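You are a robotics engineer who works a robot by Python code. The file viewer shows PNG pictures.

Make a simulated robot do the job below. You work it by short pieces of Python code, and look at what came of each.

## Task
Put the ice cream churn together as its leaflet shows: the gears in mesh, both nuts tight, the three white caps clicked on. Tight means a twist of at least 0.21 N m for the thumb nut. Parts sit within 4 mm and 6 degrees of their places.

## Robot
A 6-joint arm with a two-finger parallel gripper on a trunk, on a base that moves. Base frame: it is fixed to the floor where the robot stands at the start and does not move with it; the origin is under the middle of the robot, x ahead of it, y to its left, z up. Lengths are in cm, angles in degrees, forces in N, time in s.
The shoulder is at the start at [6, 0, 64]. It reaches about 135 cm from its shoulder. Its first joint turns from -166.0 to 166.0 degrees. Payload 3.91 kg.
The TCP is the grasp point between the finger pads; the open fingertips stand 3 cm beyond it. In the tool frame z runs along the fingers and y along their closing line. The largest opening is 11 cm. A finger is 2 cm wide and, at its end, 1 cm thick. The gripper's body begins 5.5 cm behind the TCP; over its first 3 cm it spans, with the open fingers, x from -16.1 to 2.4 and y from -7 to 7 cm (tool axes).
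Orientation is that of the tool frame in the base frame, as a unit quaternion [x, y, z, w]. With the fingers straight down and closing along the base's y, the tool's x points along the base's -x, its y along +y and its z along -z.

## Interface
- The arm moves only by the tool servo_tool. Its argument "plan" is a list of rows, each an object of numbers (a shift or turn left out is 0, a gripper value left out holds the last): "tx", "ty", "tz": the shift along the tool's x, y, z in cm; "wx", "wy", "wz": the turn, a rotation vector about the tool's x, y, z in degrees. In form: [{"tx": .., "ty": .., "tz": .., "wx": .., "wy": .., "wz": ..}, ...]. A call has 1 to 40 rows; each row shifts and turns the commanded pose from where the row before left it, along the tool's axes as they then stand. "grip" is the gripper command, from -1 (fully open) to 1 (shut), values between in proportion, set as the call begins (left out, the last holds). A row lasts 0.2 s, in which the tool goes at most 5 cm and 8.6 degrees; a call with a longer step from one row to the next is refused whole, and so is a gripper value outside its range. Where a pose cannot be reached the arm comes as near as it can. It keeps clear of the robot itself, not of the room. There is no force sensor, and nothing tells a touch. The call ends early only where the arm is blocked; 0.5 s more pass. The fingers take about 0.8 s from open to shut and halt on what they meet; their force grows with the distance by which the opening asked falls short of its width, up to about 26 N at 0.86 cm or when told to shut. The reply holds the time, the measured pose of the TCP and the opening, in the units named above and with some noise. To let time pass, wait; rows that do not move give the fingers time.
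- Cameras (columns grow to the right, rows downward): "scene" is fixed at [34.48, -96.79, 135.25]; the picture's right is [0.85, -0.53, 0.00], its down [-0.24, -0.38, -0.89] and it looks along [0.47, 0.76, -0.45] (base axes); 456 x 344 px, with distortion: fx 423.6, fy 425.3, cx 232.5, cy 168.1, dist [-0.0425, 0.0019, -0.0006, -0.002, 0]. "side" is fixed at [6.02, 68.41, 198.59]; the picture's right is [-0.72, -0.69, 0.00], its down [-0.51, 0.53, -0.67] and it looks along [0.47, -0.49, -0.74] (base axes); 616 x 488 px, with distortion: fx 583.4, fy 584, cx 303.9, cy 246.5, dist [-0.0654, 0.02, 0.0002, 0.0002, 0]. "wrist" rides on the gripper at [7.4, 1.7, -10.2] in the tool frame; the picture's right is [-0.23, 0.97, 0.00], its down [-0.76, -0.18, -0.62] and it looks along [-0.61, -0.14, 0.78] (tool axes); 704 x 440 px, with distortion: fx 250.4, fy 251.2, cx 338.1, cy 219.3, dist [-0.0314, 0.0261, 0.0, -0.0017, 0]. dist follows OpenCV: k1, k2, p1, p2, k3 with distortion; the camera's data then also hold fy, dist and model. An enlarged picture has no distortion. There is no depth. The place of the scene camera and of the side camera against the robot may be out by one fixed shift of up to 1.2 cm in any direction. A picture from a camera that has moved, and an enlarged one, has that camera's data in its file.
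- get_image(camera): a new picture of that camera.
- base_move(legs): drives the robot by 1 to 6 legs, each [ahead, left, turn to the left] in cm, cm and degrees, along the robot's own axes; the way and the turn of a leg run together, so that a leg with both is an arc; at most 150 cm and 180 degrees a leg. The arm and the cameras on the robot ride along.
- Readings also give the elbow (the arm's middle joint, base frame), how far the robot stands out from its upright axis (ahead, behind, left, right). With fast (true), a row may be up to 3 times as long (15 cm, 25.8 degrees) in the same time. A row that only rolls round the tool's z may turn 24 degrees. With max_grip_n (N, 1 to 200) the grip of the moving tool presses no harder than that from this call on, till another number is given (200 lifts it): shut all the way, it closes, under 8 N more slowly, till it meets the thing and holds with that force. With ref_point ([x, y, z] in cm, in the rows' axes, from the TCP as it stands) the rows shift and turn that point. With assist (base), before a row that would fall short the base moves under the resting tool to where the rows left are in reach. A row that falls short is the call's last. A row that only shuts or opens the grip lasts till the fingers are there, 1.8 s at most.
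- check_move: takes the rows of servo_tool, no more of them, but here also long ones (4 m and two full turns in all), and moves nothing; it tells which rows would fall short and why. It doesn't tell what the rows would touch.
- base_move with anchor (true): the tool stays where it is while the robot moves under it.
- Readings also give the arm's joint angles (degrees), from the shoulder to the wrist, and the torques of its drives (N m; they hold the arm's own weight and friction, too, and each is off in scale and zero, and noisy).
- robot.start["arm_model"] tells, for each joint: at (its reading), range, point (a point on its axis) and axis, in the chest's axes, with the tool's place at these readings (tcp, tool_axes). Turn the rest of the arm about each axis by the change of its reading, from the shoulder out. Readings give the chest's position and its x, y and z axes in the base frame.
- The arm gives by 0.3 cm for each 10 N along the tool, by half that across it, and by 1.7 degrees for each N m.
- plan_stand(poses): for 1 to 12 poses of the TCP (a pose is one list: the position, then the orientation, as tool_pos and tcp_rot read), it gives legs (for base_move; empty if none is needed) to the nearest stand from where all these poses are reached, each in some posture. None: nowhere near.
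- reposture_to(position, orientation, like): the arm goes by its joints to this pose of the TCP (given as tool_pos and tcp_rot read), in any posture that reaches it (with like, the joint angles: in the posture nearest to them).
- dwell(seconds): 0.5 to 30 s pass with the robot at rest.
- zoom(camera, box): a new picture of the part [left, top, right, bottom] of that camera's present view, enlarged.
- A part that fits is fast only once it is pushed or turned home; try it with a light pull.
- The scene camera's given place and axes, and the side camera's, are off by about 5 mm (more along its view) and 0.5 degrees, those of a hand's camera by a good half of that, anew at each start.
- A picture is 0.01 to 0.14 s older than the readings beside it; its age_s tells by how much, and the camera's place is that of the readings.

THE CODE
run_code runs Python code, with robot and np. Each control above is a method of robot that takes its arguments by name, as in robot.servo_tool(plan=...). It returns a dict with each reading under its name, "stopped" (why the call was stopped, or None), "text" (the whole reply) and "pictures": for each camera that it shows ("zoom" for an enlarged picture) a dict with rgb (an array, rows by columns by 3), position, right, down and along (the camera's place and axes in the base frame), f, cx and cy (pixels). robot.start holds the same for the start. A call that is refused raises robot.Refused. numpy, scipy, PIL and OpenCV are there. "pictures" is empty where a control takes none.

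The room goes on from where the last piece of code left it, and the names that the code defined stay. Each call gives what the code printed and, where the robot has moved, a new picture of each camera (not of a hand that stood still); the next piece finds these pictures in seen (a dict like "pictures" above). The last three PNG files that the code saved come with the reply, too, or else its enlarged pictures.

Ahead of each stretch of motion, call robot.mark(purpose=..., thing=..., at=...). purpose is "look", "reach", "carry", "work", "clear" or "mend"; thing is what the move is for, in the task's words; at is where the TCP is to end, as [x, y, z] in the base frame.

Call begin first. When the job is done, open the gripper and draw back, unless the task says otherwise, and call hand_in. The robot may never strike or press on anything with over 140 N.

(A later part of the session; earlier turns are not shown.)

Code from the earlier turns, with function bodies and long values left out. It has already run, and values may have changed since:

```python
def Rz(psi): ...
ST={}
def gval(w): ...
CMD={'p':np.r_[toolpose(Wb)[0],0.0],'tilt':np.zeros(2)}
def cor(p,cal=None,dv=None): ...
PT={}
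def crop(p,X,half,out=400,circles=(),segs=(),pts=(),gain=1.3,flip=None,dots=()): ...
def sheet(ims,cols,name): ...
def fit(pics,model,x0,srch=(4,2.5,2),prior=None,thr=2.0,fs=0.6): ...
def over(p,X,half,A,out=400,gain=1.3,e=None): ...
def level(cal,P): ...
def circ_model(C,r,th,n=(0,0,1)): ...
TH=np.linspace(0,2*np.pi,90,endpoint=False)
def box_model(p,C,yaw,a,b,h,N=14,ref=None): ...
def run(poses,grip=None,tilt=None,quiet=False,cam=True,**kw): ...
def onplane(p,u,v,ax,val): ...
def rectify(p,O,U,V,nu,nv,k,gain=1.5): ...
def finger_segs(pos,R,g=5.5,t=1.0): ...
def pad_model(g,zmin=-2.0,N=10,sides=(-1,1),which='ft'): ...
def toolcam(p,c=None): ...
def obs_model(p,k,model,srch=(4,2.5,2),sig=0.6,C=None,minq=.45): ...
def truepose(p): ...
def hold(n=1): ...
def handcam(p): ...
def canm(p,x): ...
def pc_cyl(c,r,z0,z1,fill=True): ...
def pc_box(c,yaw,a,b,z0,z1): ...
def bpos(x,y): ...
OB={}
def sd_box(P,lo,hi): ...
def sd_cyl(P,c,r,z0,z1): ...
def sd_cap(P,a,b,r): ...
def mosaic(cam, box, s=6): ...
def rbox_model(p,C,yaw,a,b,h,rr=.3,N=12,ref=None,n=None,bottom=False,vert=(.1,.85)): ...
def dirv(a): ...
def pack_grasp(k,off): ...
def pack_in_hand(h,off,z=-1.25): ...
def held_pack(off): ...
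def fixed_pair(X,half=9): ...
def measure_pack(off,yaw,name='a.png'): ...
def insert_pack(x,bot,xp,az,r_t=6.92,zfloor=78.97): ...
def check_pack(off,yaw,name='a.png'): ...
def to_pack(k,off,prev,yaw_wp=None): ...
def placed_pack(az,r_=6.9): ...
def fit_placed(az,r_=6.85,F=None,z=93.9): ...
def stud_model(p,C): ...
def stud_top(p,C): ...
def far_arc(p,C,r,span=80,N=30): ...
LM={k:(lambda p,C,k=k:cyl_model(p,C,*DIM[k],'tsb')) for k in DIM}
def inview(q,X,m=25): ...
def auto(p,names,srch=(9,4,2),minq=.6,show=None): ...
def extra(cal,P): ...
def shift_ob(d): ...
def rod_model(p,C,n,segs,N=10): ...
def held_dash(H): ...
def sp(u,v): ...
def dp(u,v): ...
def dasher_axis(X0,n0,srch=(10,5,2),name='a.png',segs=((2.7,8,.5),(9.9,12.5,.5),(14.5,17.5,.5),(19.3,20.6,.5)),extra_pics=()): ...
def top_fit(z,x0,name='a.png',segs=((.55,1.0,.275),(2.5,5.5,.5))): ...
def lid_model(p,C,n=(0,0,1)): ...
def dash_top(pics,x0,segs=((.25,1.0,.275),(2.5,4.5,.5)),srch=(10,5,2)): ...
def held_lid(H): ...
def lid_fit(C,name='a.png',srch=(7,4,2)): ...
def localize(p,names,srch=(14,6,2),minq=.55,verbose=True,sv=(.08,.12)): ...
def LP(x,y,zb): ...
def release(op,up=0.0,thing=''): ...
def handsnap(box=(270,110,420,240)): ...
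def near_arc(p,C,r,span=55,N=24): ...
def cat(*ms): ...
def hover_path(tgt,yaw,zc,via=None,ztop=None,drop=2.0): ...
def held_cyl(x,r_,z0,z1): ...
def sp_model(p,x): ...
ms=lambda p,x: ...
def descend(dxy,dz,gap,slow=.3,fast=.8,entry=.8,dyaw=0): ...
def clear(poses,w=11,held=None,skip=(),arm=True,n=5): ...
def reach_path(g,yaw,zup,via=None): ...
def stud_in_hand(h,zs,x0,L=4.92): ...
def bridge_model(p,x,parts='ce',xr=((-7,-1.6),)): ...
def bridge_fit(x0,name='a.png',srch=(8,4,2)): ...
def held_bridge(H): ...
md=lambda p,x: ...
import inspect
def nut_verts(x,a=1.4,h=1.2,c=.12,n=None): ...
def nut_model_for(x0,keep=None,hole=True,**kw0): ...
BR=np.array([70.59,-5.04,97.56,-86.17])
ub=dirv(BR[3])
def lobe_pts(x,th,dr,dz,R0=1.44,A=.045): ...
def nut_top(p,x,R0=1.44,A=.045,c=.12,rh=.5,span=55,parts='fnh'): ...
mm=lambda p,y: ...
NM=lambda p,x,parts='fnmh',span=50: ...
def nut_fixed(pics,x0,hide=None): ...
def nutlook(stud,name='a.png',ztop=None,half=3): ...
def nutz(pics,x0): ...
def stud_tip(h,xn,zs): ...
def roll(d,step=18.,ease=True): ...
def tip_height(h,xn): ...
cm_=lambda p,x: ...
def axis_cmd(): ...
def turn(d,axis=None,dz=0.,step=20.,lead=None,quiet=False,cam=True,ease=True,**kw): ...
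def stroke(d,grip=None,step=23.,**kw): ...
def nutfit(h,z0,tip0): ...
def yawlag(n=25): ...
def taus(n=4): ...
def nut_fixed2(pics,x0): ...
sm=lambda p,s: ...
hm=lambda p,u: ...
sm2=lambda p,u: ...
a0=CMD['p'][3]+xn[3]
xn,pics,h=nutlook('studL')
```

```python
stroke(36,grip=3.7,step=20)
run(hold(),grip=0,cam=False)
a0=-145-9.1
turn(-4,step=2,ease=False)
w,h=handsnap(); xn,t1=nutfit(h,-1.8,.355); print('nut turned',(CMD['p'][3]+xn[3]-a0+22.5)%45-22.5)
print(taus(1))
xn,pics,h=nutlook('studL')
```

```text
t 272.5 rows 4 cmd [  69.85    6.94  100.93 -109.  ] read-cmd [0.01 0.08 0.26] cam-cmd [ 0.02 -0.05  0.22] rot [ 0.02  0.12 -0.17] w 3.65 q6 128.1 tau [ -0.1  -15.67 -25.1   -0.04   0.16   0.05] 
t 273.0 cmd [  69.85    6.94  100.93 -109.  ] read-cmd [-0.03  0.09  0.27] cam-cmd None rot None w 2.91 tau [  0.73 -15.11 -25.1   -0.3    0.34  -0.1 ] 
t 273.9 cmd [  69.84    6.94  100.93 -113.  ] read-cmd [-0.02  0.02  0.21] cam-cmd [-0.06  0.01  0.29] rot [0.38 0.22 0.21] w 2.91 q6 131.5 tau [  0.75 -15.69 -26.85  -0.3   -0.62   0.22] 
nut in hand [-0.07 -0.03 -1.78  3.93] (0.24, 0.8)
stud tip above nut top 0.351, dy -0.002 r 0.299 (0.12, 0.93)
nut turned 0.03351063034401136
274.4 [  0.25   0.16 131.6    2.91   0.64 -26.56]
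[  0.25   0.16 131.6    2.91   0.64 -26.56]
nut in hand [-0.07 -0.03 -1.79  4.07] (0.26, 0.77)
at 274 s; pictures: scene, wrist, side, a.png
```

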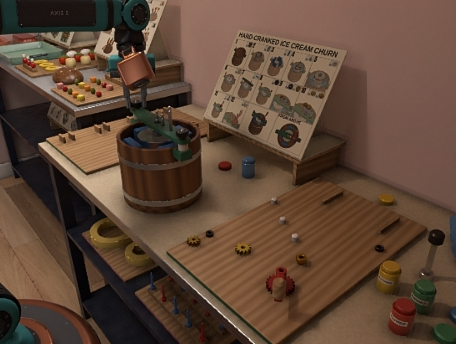

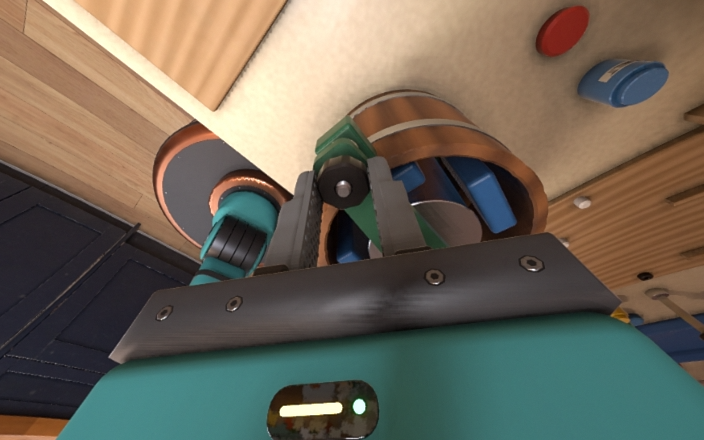

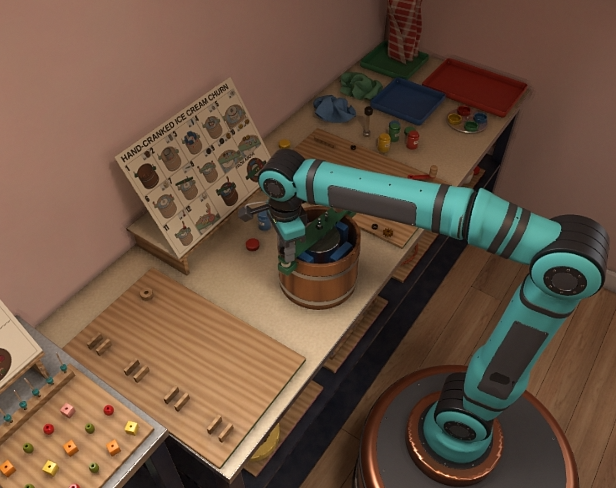

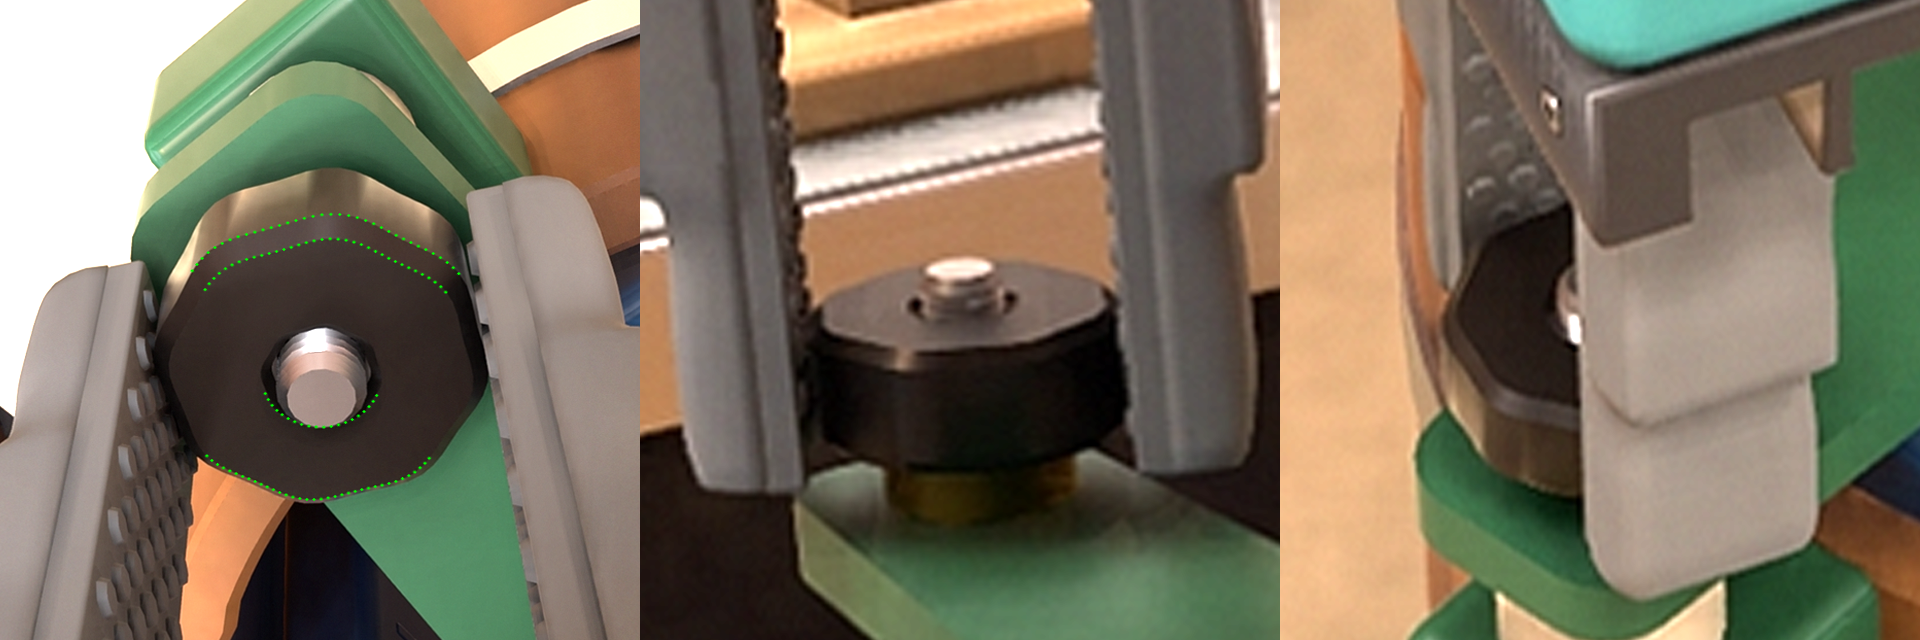

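```python
for k in range(5):
    a0=CMD['p'][3]+xn[3]
    turn(-7,step=7,ease=False)
    w,h=handsnap(); xn,t1=nutfit(h,-1.8,.355); print('nut turned',(CMD['p'][3]+xn[3]-a0+22.5)%45-22.5)
    if ST['tau'][6]>.34: print(taus(1)); break
xn,pics,h=nutlook('studL')
```

```text
t 275.0 cmd [  69.83    6.94  100.93 -120.  ] read-cmd [-0.07  0.14  0.31] cam-cmd [0.   0.07 0.21] rot [0.28 0.3  0.08] w 2.86 q6 138.7 tau [  1.13 -13.54 -25.71  -0.34  -0.85   0.02] 
nut in hand [-0.   -0.03 -1.8  10.91] (0.19, 0.77)
stud tip above nut top 0.352, dy -0.003 r 0.299 (0.13, 1.0)
nut turned -0.1698041166621067
t 275.7 cmd [  69.82    6.95  100.93 -127.  ] read-cmd [-0.09  0.11  0.31] cam-cmd [-0.14 -0.04  0.23] rot [0.12 0.21 0.75] w 2.86 q6 145.1 tau [  1.32 -13.8  -25.75  -0.27  -0.76   0.45] 
nut in hand [-0.04 -0.03 -1.81 17.23] (0.21, 0.69)
stud tip above nut top 0.355, dy -0.004 r 0.298 (0.1, 0.93)
nut turned -0.6793757037287662
276.2 [  0.45   0.49 145.3    2.85   0.95 -25.54]
[  0.45   0.49 145.3    2.85   0.95 -25.54]
nut in hand [-0.11 -0.02 -1.66 17.49] (0.37, 0.68)
at 276 s; pictures: scene, wrist, side, a.png
```

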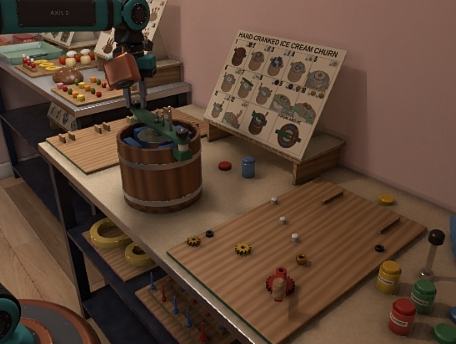

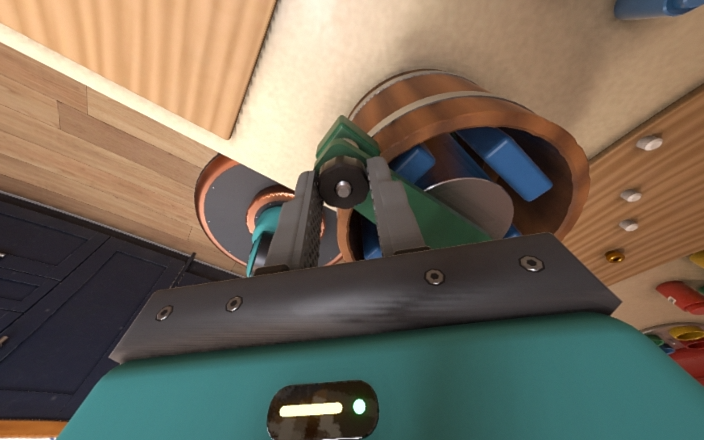

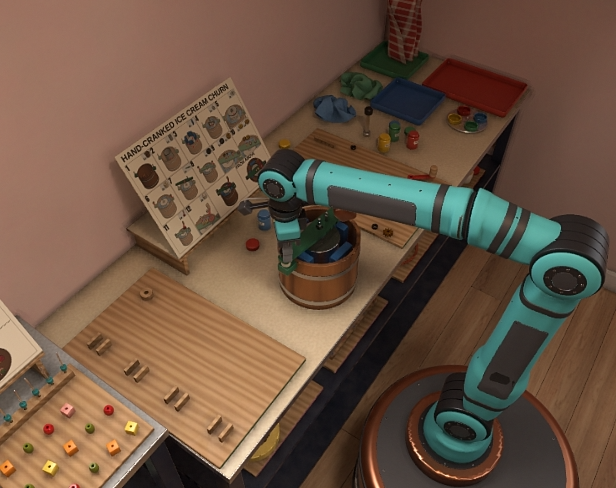

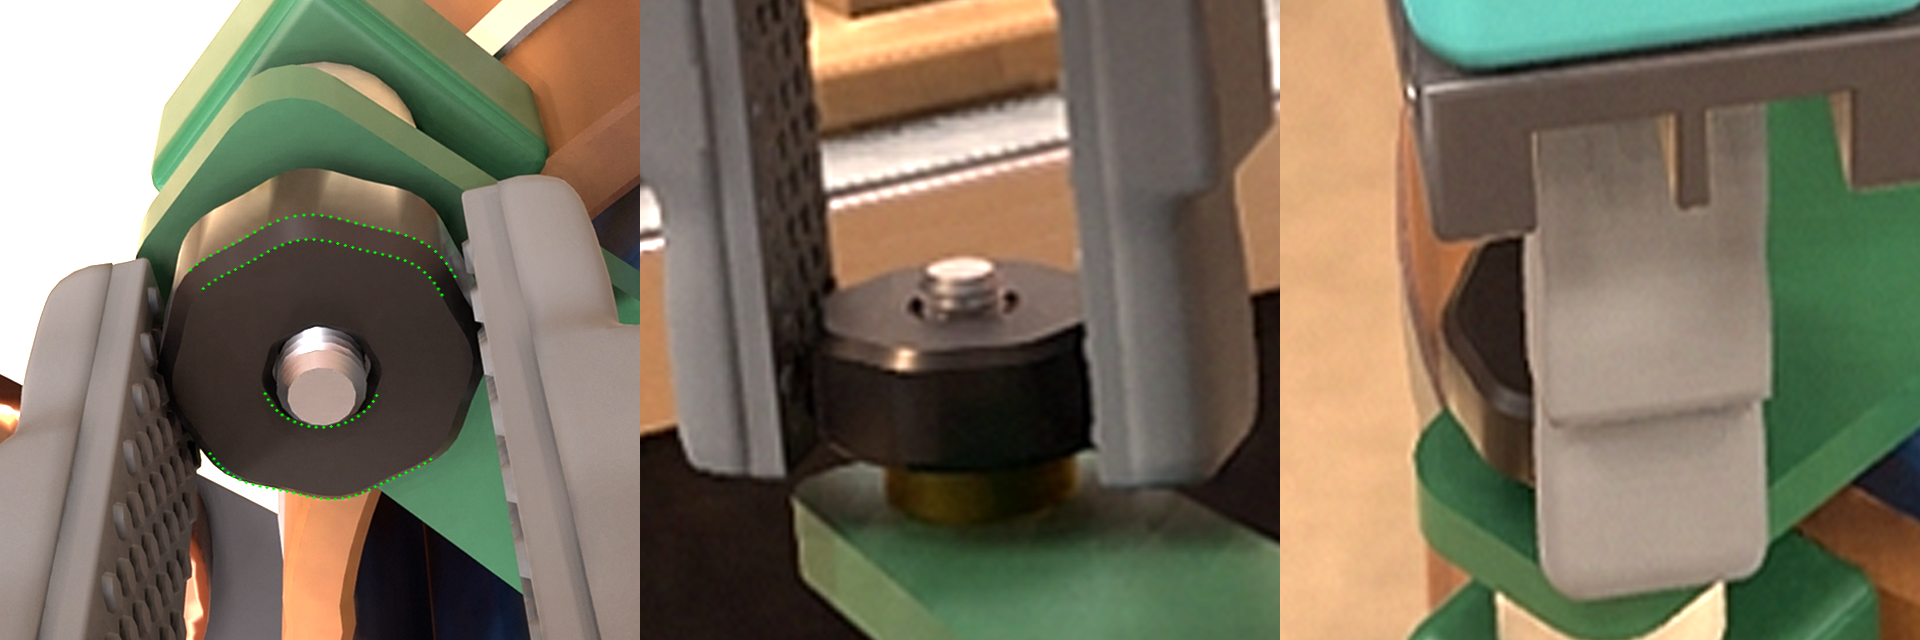

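```python
OB['nutB']=pc_cyl([69.85,7.16],1.5,97.6,99.45)
ims=[]
for k in('bush','wA','wB'):
    F=fixed_pair(PT[k],3); ims+=[crop(cor(p),PT[k]-[0,0,.5],2.0,480,gain=2.0) for p in F]
F=fixed_pair(PT['pinS'],6); ims+=[crop(cor(p),PT['pinS']-[0,0,1],5.5,480,gain=2.0) for p in F]
sheet(ims,4,'a.png')
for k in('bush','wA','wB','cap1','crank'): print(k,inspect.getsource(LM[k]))
```

```text
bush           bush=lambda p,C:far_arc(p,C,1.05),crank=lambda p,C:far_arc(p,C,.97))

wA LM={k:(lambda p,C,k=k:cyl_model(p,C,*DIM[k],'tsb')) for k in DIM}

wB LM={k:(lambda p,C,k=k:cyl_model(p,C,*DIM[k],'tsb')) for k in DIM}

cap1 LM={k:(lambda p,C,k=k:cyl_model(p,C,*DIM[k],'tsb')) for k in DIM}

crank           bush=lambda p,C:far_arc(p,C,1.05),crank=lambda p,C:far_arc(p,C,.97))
at 276 s; pictures: a.png
```

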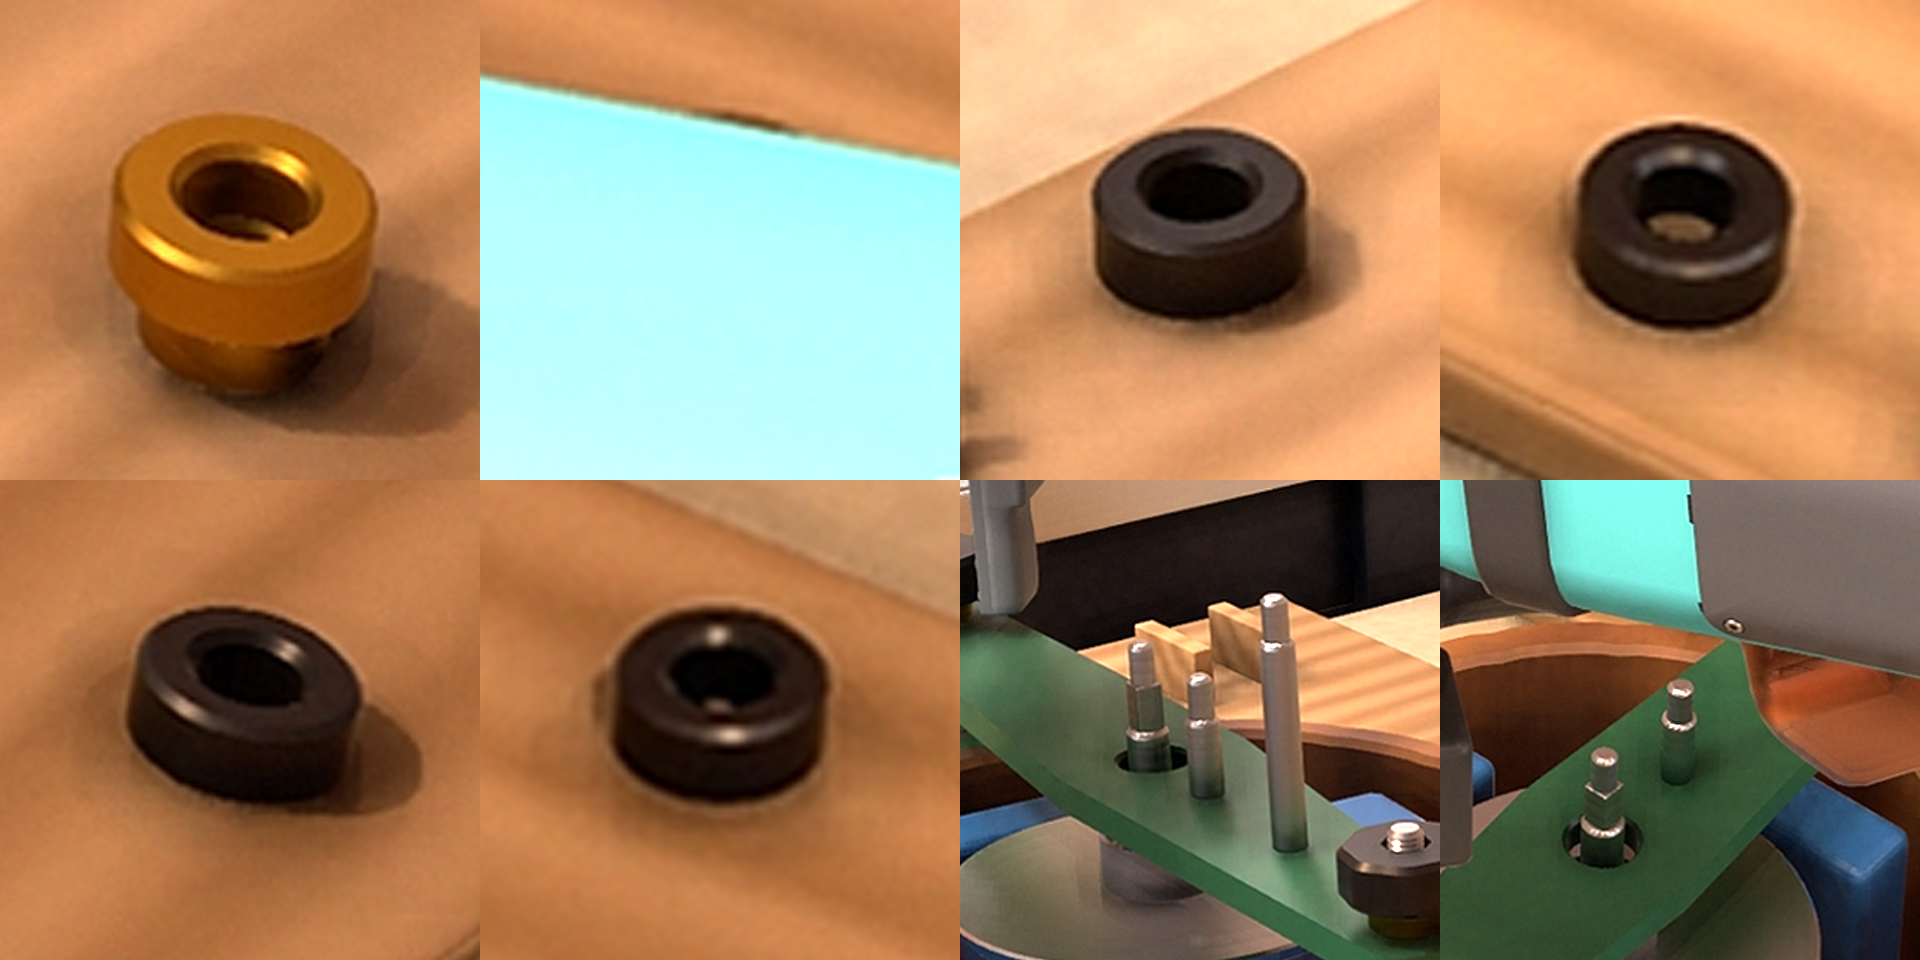

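```python
def pin_model(p,C,L=1.1): return cat(rod_model(p,np.array(C),[0,0],[(.2,.95,.275)],8),far_arc(p,np.array(C),.2,60,8))
def pins_fixed(names=('dash','pinS'),name='b.png'):
    F=fixed_pair(PT['pinS']+[0,-1,1],7); pics=[cor(p) for p in F]; out={}; A=[[],[]]
    for k in names:
        segs=[(.2,.95,.275)]+([(1.3,2.6,.4)] if k=='pinS' else [(1.3,5.5,.4)] if k=='pinL' else [])
        m=lambda p,x:rod_model(p,np.r_[x,PT[k][2]],[0,0],segs,12)
        x=fit(pics,m,PT[k][:2],srch=(5,3,2),thr=1.0); print(k,x,fit.q); out[k]=x
        for i in(0,1): A[i].append(m(pics[i],x)[0])
    sheet([over(p,PT['pinS']+[0,-1,-.5],5,np.vstack(A[i]),900,2.0) for i,p in enumerate(pics)],2,name); return out,pics
o,pp=pins_fixed()
xh=fit(pp,lambda p,x:circ_model(np.r_[x,97.56],.93,TH[::2]),BR[:2],srch=(5,3,2),thr=1.0); print('hole',xh,fit.q)
OT=np.array([-.06,.12,.2]); OBK=np.array([-.09,.16,.3])
g=np.r_[PT['bush'][:2],82.93]-OT
ps=reach_path(g,-86,108.5,via=[(77.5,-17,107.5,-100,8)])
print(clear(ps,w=4.2,skip=('nutB','studL')))
```

```text
dash [70.58 -4.94] (0.39, 0.77)
pinS [70.81 -7.79] (0.21, 0.78)
hole [70.64 -5.06] (0.14, 0.64)
rows 24 clear: [('finger', 'bridge', 0.57, 0.0), ('finger', 'bush', 0.98, 23.5), ('finger', 'pinL', 1.83, 10.0), ('finger', 'crank', 2.37, 24.0), ('finger', 'lugs', 3.27, 0.0)] | body/arm [('body', 'jars', 5.5), ('body', 'crank', 5.5), ('body', 'dash', 6.8)]
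5.515538265080085
at 276 s; pictures: b.png
```

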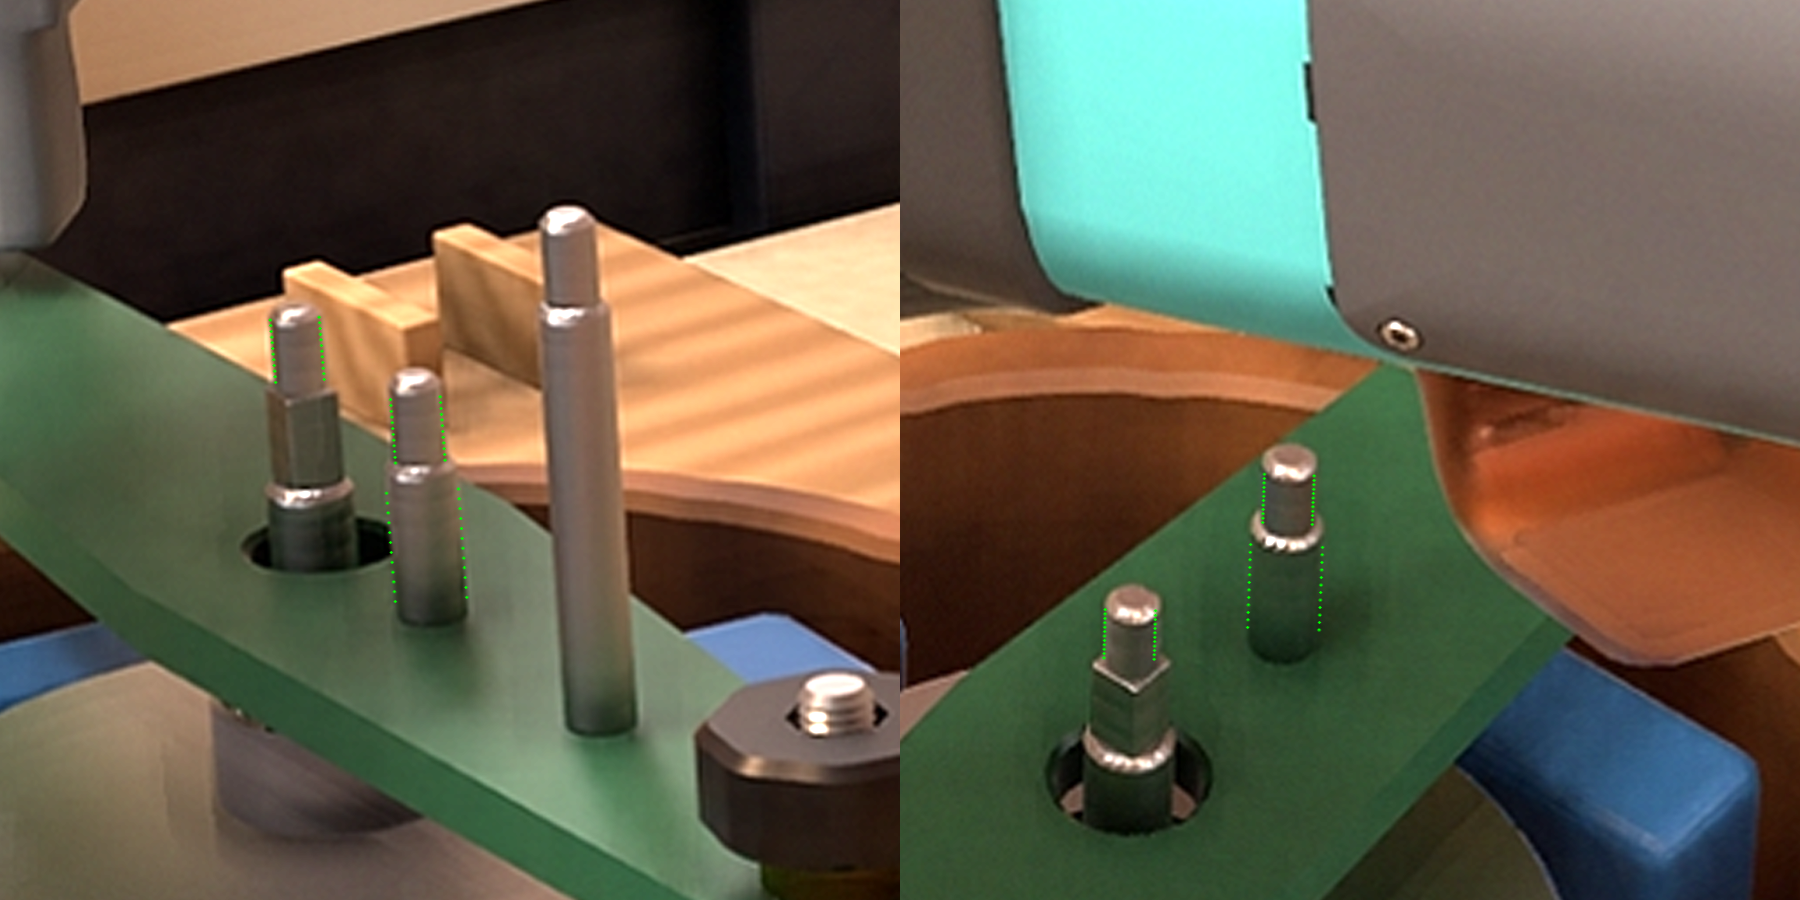

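```python
BR[:2]=[70.63,-5.05]; PT['pinS'][:2]=[70.81,-7.79]; PT['pinL'][:2]=BR[:2]+6.75*ub; PT['dash'][:2]=[70.58,-4.94]
ps=reach_path(g,-86,107.5,via=[(80,-14,106,-102,8)])
if clear(ps,w=4.2,skip=('nutB','studL'))>2:
    release(4.2,0,'second thumb nut')
    robot.mark(purpose='reach',thing='brass bush',at=list(g))
    run(ps)
    w,h=handsnap()
    BM=lambda p,x:cat(far_arc(p,np.array(x),1.03,75,30),near_arc(p,np.array(x),1.03,70,24),circ_model(np.array(x),.645,TH[::3]))
    xb=fit([h],BM,[0,0,-2.42],srch=(14,6,2),thr=1.0,prior=lambda y:np.array([(y[2]+2.42)/.1])); print('bush in hand',xb,fit.q)
    F=fixed_pair(PT['bush'],4)
    sheet([over(h,xb,2.6,BM(h,xb)[0],640,1.8)]+[crop(cor(p),PT['bush'],3.5,640,gain=2.0) for p in F],3,'a.png')
```

```text
rows 23 clear: [('finger', 'bridge', 0.57, 0.0), ('finger', 'bush', 0.98, 22.5), ('finger', 'crank', 2.37, 23.0), ('finger', 'lugs', 3.27, 0.0), ('finger', 'bucket', 3.32, 0.0)] | body/arm [('body', 'jars', 5.5), ('body', 'crank', 5.5), ('body', 'dash', 6.8)]
t 282.5 cmd [ 82.08 -47.15  82.73 -86.  ] read-cmd [-0.1   0.05  0.1 ] cam-cmd [-0.2   0.06  0.15] rot [ 0.37  0.21 -0.39] w 4.22 tau [ -0.85 -40.75 -24.15  -0.03  -0.01   0.04] 
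bush in hand [ 0.06  0.   -2.27] (0.36, 0.55)
at 283 s; pictures: scene, wrist, side, a.png
```

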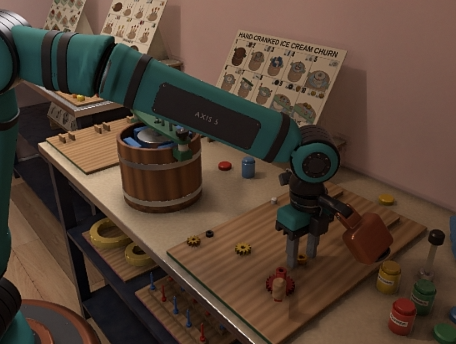

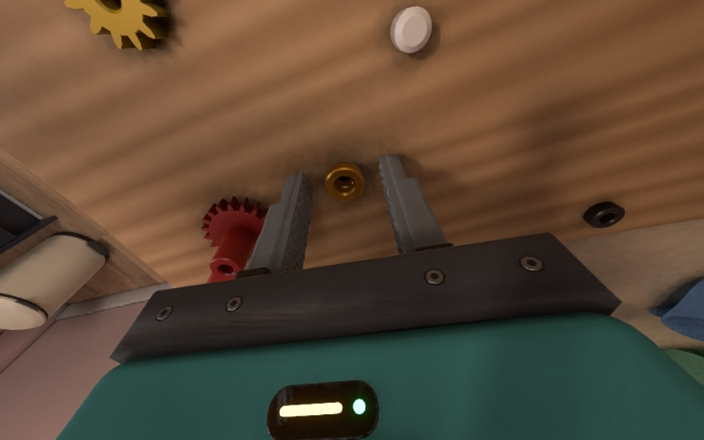

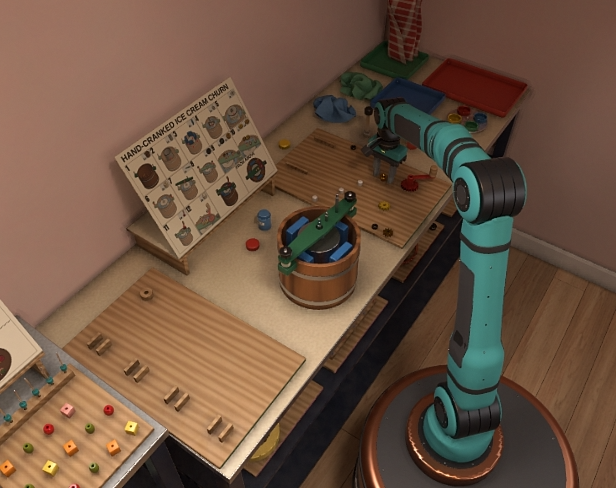

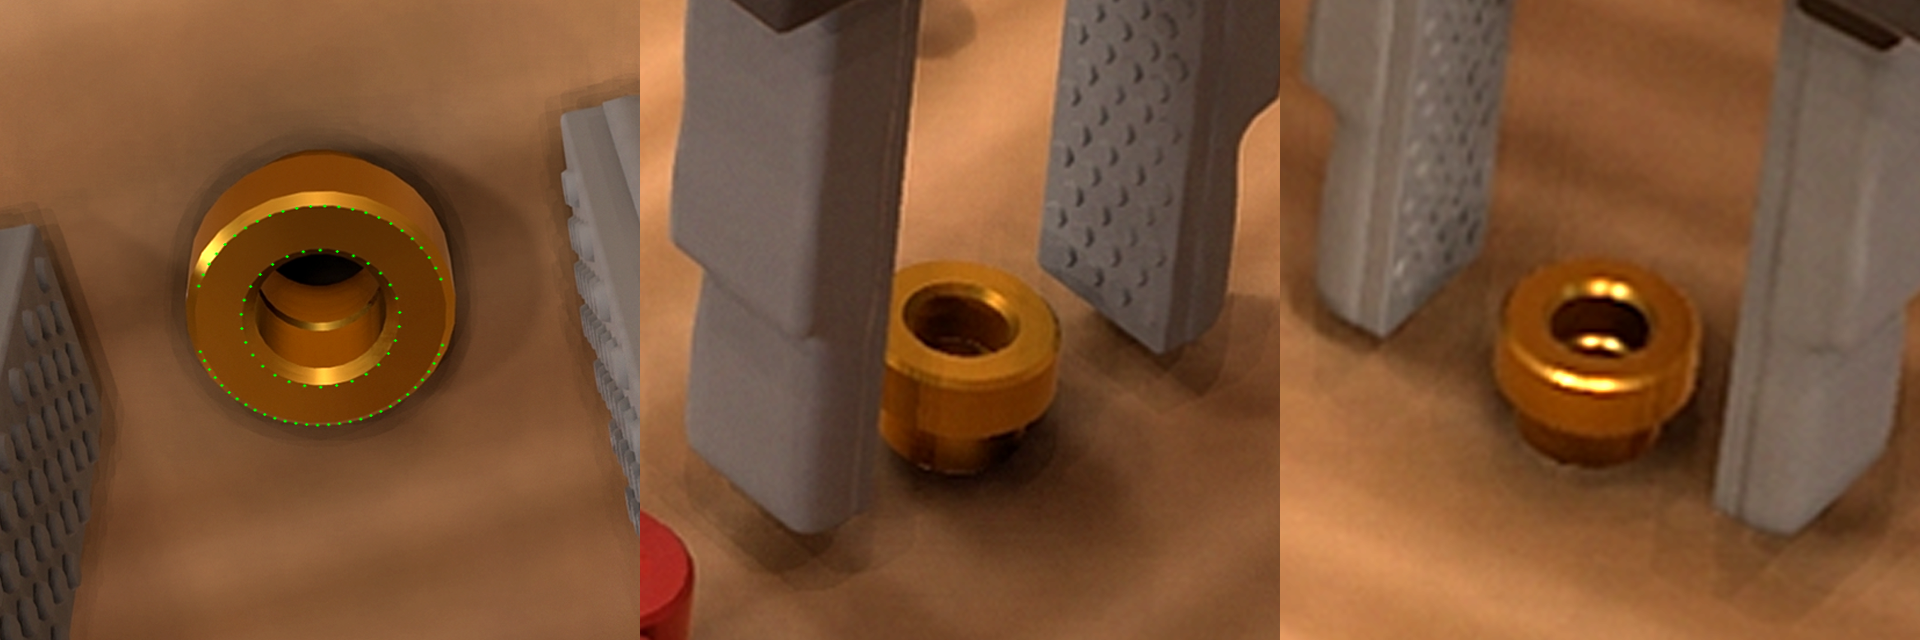

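```python
def pad_model(p,x,yaw,wd,parts='bv'):
    R=Rz(yaw); v=R.inv().apply(np.array(p['position'])-x[:3]); s=-np.sign(v[1]); y=s*wd/2; A=[];B=[];O=[]
    X=np.linspace(-.75,.75,14); P=np.c_[X,np.full(14,y),np.full(14,-3.)]; A.append(P); B.append(P+[1e-3,0,0]); O.append(np.tile([0,0,-1.],(14,1)))
    sx=-np.sign(v[0]); Z=np.linspace(-2.7,-.8,14); P=np.c_[np.full(14,sx*1.0),np.full(14,y),Z]; A.append(P); B.append(P+[0,0,1e-3]); O.append(np.tile([sx,0,0.],(14,1)))
    return R.apply(np.vstack(A))+x[:3],R.apply(np.vstack(B))+x[:3],R.apply(np.vstack(O))
def true_tcp(pics,x0,wd=None,name=None):
    wd=ST['w'] if wd is None else wd; yaw=CMD['p'][3]; m=lambda p,x:pad_model(p,x,yaw,wd)
    x=fit(pics,m,x0,srch=(6,3,2),thr=1.0); print('true tcp',x,'-cmd',x-CMD['p'][:3],fit.q)
    return x,[m(p,x)[0] for p in pics]
pics=[cor(p) for p in F]
xt,A=true_tcp(pics,np.r_[PT['bush'][:2],82.87])
bm2=lambda p,x:cat(far_arc(p,np.array(x[:3]),x[3],45,20),circ_model(np.array(x[:3]),.65,TH[::3]))
xw=fit(pics,bm2,np.r_[PT['bush'],1.02],srch=(4,2),thr=1.0); print('bush',xw,fit.q,'in hand',Rz(86).apply(xw[:3]-xt))
BM=lambda p,x,r=1.0:cat(far_arc(p,np.array(x[:3]),r,60,24),near_arc(p,np.array(x[:3]),r,70,24),near_arc(p,np.array(x[:3])-[0,0,.1],r+.1,70,24),far_arc(p,np.array(x[:3]),.65,70,20),near_arc(p,np.array(x[:3])-[0,0,.7],r+.1,50,16))
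xb=fit([h],BM,xb,srch=(4,2,2),thr=1.0); print(xb,fit.q)
sheet([over(h,xb,1.6,BM(h,xb)[0],640,1.8)]+[over(p,PT['bush'],3,np.vstack([a,bm2(p,xw)[0]]),640,2.0) for p,a in zip(pics,A)],3,'a.png')
```

```text
true tcp [ 82.1  -47.1   82.64] -cmd [ 0.02  0.05 -0.09] (0.08, 0.89)
bush [ 82.02 -47.04  80.53   1.  ] (0.22, 0.74) in hand [-0.07 -0.07 -2.1 ]
[-0.06  0.02 -2.03] (0.6, 0.41)
at 283 s; pictures: a.png
```

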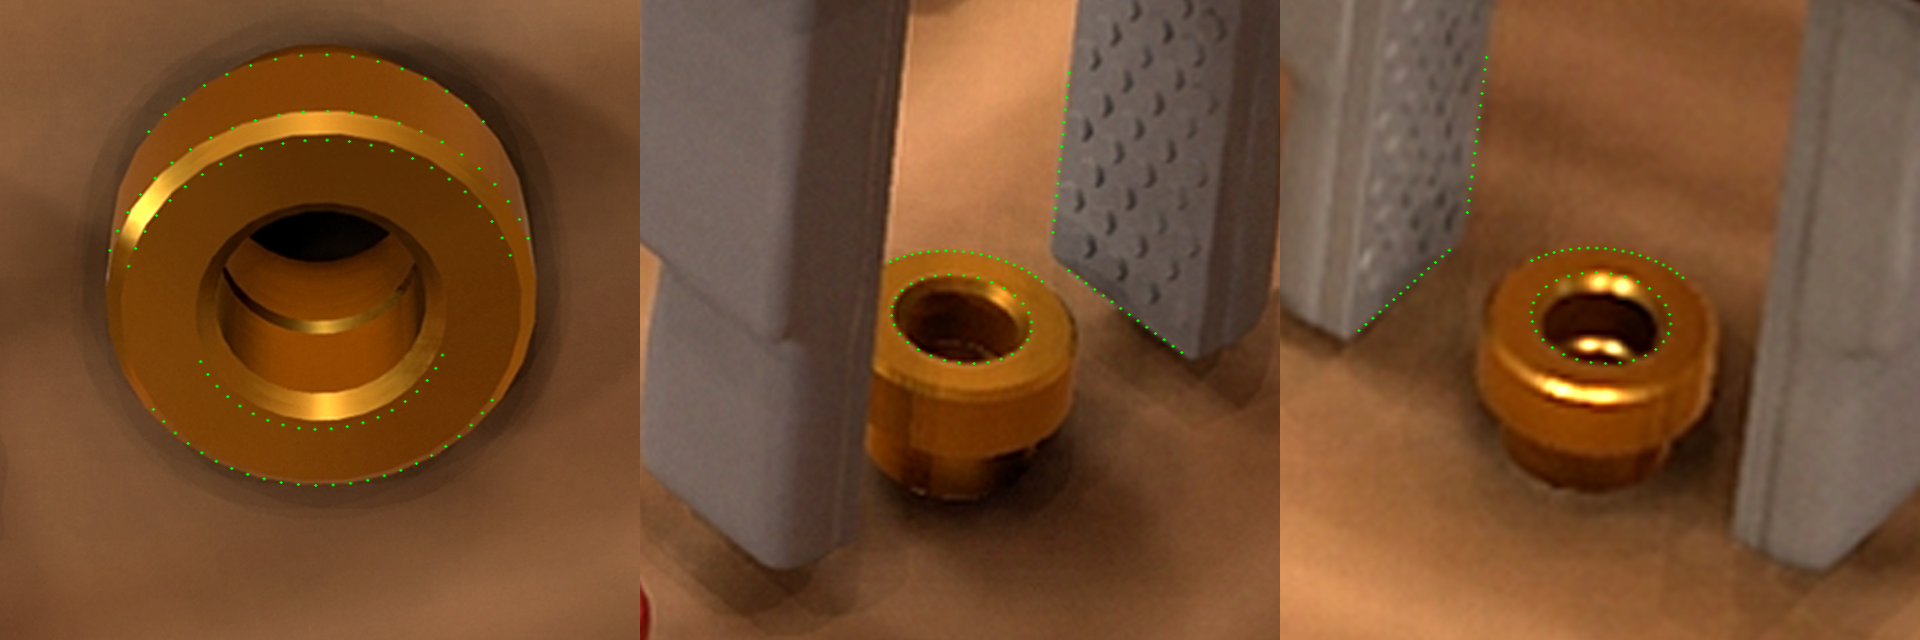

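```python
TIP=-3.2
c=CMD['p'].copy(); run([c+[0,0,.28,0]],cam=False)
run(hold(),grip=0)
w,h=handsnap()
BM=lambda p,x,r=1.0:cat(far_arc(p,np.array(x[:3]),r,60,24),near_arc(p,np.array(x[:3]),r,60,24),far_arc(p,np.array(x[:3]),.6,70,20),near_arc(p,np.array(x[:3]),.6,60,16))
xb=fit([h],BM,[.05,0,-2.6],srch=(8,4,2),thr=1.0,prior=lambda y:np.array([(y[2]+2.6)/.05])); print('bush in hand',xb,fit.q)
sheet([over(h,xb,1.8,BM(h,xb)[0],700,1.8)],1,'b.png')
if ST['w']>1.9 and abs(xb[0])<.3:
    mid=(PT['dash'][:2]+BR[:2])/2
    tg=mid-OBK[:2]-Rz(-86).apply([xb[0],0,0])[:2]
    zc=100.47+.5+1.5-xb[2]-OBK[2]
    ps=hover_path(tg,-86,zc,via=[(80,-20,zc+3.2,-86,8)],drop=2.0)
    if clear(ps,w=2.2,held=held_cyl([0,0],1.1,-4.1,-2.6),skip=('bush',))>2:
        robot.mark(purpose='carry',thing='brass bush',at=[BR[0],BR[1],100.9])
        run(ps)
        w,h=handsnap(); F=fixed_pair(PT['dash'],5); pics=[cor(p) for p in F]
        xb2=fit([h],BM,xb,srch=(8,4,2),thr=1.0,prior=lambda y:np.array([(y[2]-xb[2])/.05])); print('bush in hand',xb2,fit.q)
        sheet([over(h,xb2-[0,0,2],3,BM(h,xb2)[0],640,1.8)]+[crop(p,PT['dash'],3.5,640,gain=2.0) for p in pics],3,'a.png')
```

```text
t 283.1 cmd [ 82.08 -47.15  83.01 -86.  ] read-cmd [-0.23  0.2   0.08] cam-cmd None rot None w 4.22 tau [ -0.51 -39.77 -24.37   0.02  -0.08   0.07] 
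t 283.9 cmd [ 82.08 -47.15  83.01 -86.  ] read-cmd [-0.15  0.09  0.29] cam-cmd [-0.22  0.02  0.08] rot [ 0.23 -0.26 -0.33] w 2.09 tau [ -1.11 -38.55 -24.05   0.    -0.25   0.03] 
bush in hand [-0.06  0.01 -2.47] (0.39, 0.29)
rows 20 clear: [('held', 'dash', 0.27, 20.0), ('finger', 'pinL', 1.02, 15.5), ('held', 'pinS', 1.14, 20.0), ('finger', 'dash', 1.48, 20.0), ('held', 'pinL', 1.72, 15.5)] | body/arm [('body', 'crank', 5.7), ('body', 'jars', 5.8), ('body', 'pinL', 7.2)]
t 289.0 cmd [ 70.7   -5.21 104.64 -86.  ] read-cmd [-0.1   0.21  0.37] cam-cmd [-0.1  -0.06  0.26] rot [ 0.08 -0.19 -0.34] w 2.02 tau [ -0.03 -13.52 -25.09  -0.1   -0.23   0.01] 
bush in hand [-0.07  0.01 -2.47] (0.47, 0.31)
at 289 s; pictures: scene, wrist, side, b.png, a.png
```

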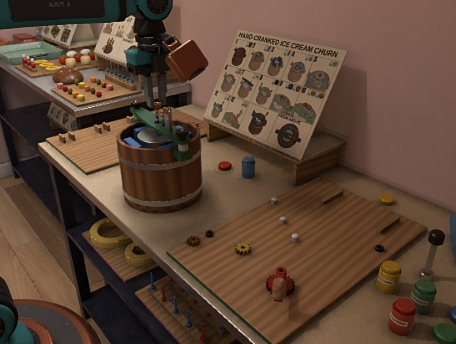

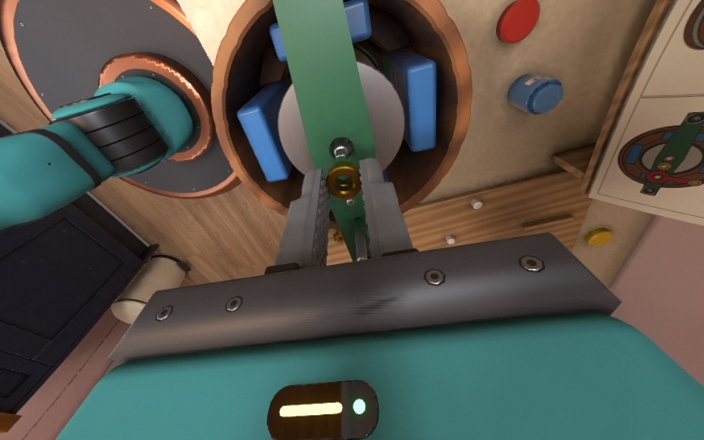

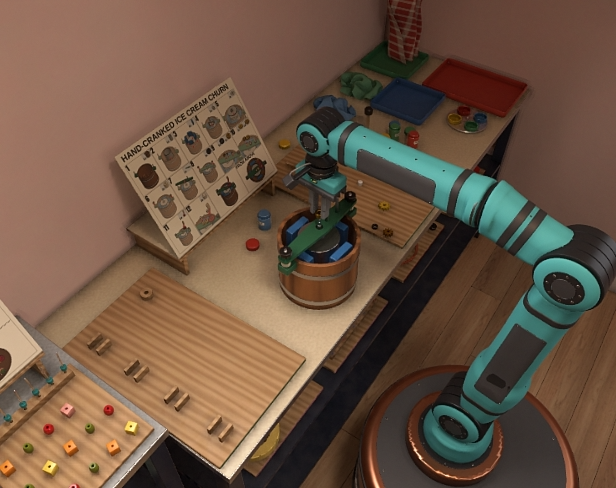

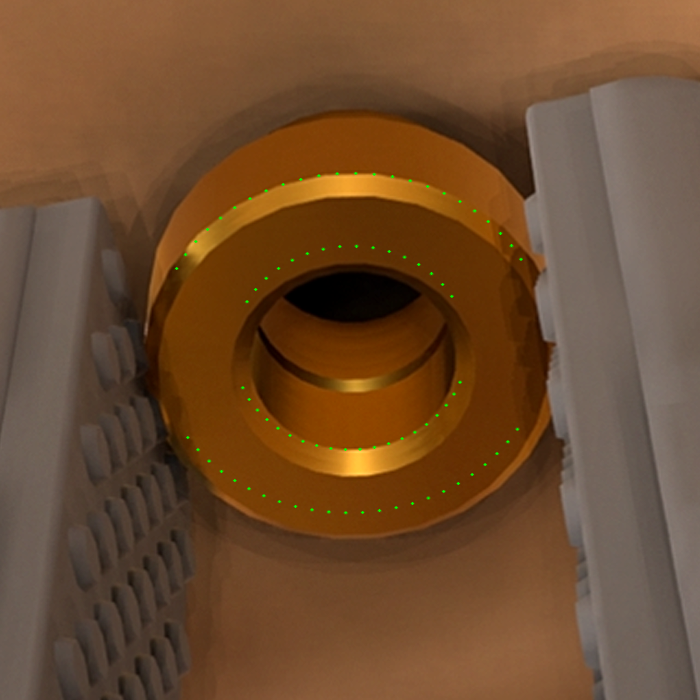

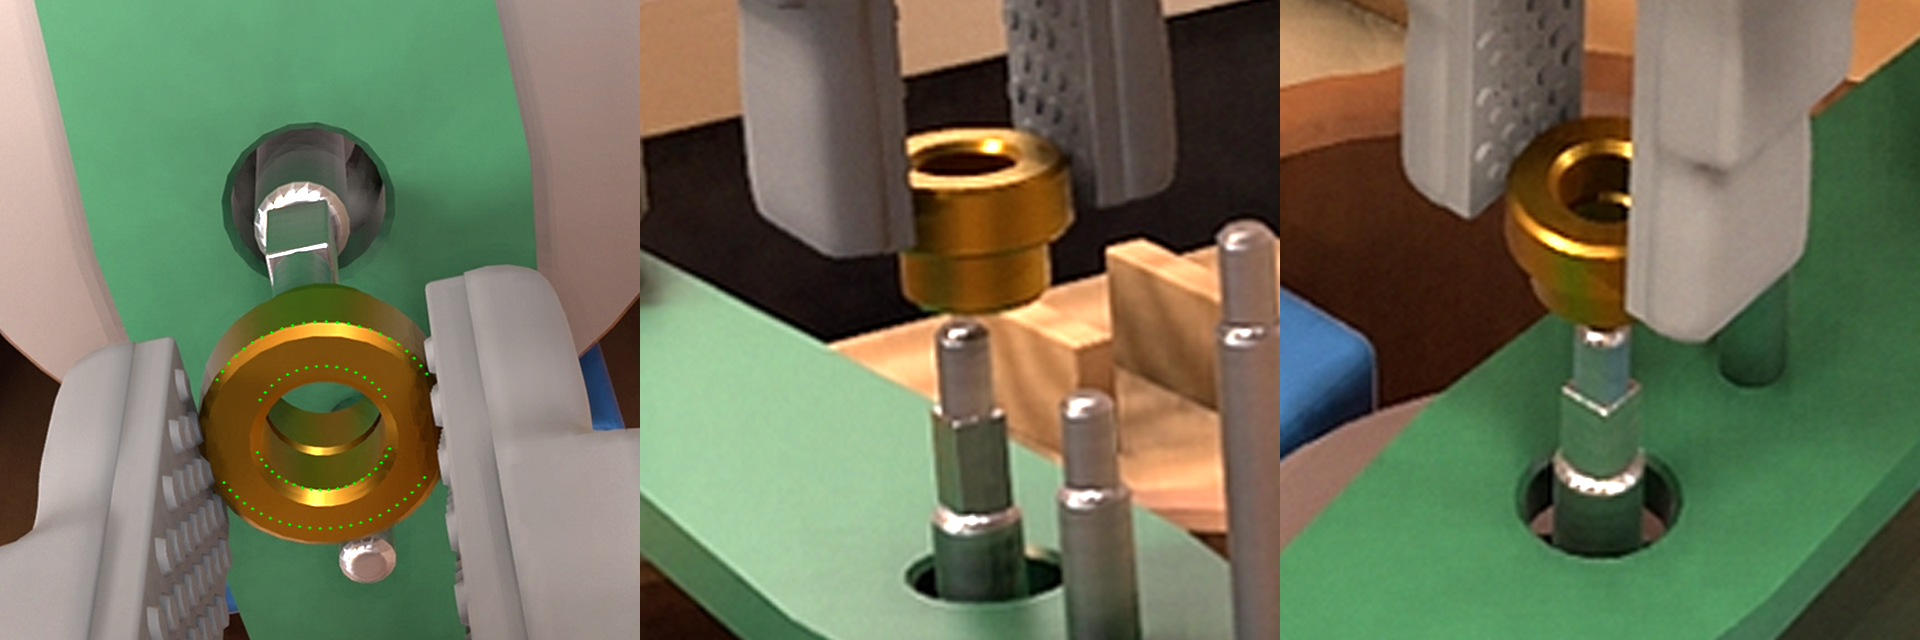

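```python
def multi(pics,m,x0,offs,**kw):
    best=None
    for o in offs:
        x=fit(pics,m,np.array(x0,float)+o,**kw)
        if best is None or fit.q[1]>best[1][1]: best=(x,fit.q)
    fit.q=best[1]; return best[0]
BM=lambda p,x,r=1.02:cat(far_arc(p,np.array(x[:3]),r+.02,50,20),near_arc(p,np.array(x[:3]),r,60,24),near_arc(p,np.array(x[:3])-[0,0,.08],1.1,60,24),far_arc(p,np.array(x[:3]),.62,70,20),near_arc(p,np.array(x[:3]),.62,60,16))
xb=multi([h],BM,[.1,0,-2.55],[[d,0,0] for d in(-.05,0,.05,.1)],srch=(4,2,2),thr=1.0,prior=lambda y:np.array([(y[2]+2.58)/.05])); print('bush in hand',xb,fit.q)
def bush_fx(p,x):
    C=np.array(x[:3]); v=np.array(p['position'])-C; a0=np.arctan2(v[1],v[0])
    if p['cam']=='scene': return cat(rod_model(p,C,[0,0],[(.95,1.4,.8)],8),near_arc(p,C-[0,0,1.45],.78,50,14),circ_model(C,1.03,a0+np.radians(np.linspace(-30,60,14))),circ_model(C-[0,0,.7],1.1,a0+np.radians(np.linspace(-30,60,14))))
    return cat(circ_model(C,1.05,a0-np.radians(np.linspace(100,180,14))),circ_model(C-[0,0,.7],1.1,a0-np.radians(np.linspace(0,80,14))),circ_model(C,.62,a0-np.radians(np.linspace(0,180,14))))
xw=fit(pics,bush_fx,[70.6,-5.15,102.4],srch=(6,3,2),thr=1.0); print('bush',xw,fit.q)
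dm=lambda p,x:rod_model(p,np.r_[x,100.47],[0,0],[(.3,.95,.275),(2.45,2.9,.5)],10)
xd=fit(pics,dm,PT['dash'][:2],srch=(4,2,2),thr=1.0); print('dasher',xd,fit.q)
zb=97.56-(xw[2]-xb[2])
hm=lambda p,u:near_arc(p,np.r_[u,zb],.93,120,40)
u=multi([h],hm,[0,0],[[d,0] for d in(-.1,0,.1)],srch=(6,3,2),thr=1.0); print('hole in hand',u,fit.q,zb)
print('bush->hole fixed',BR[:2]-xw[:2],'wrist',Rz(-86).apply(np.r_[u-xb[:2],0])[:2],'bush->dasher',xd-xw[:2])
sheet([over(h,xb-[0,0,2],3,np.vstack([BM(h,xb)[0],hm(h,u)[0]]),640,1.8)]+[over(p,PT['dash'],3.5,np.vstack([bush_fx(p,xw)[0],dm(p,xd)[0]]),640,2.0) for p in pics],3,'a.png')
```

```text
bush in hand [ 0.09 -0.01 -2.5 ] (0.2, 0.65)
bush [ 70.72  -5.15 102.34] (0.3, 0.75)
dasher [70.57 -4.96] (0.37, 0.79)
hole in hand [ 0.05 -0.02] (0.32, 0.35) -7.275557270513161
bush->hole fixed [-0.09  0.1 ] wrist [-0.02  0.04] bush->dasher [-0.15  0.19]
at 289 s; pictures: a.png
```

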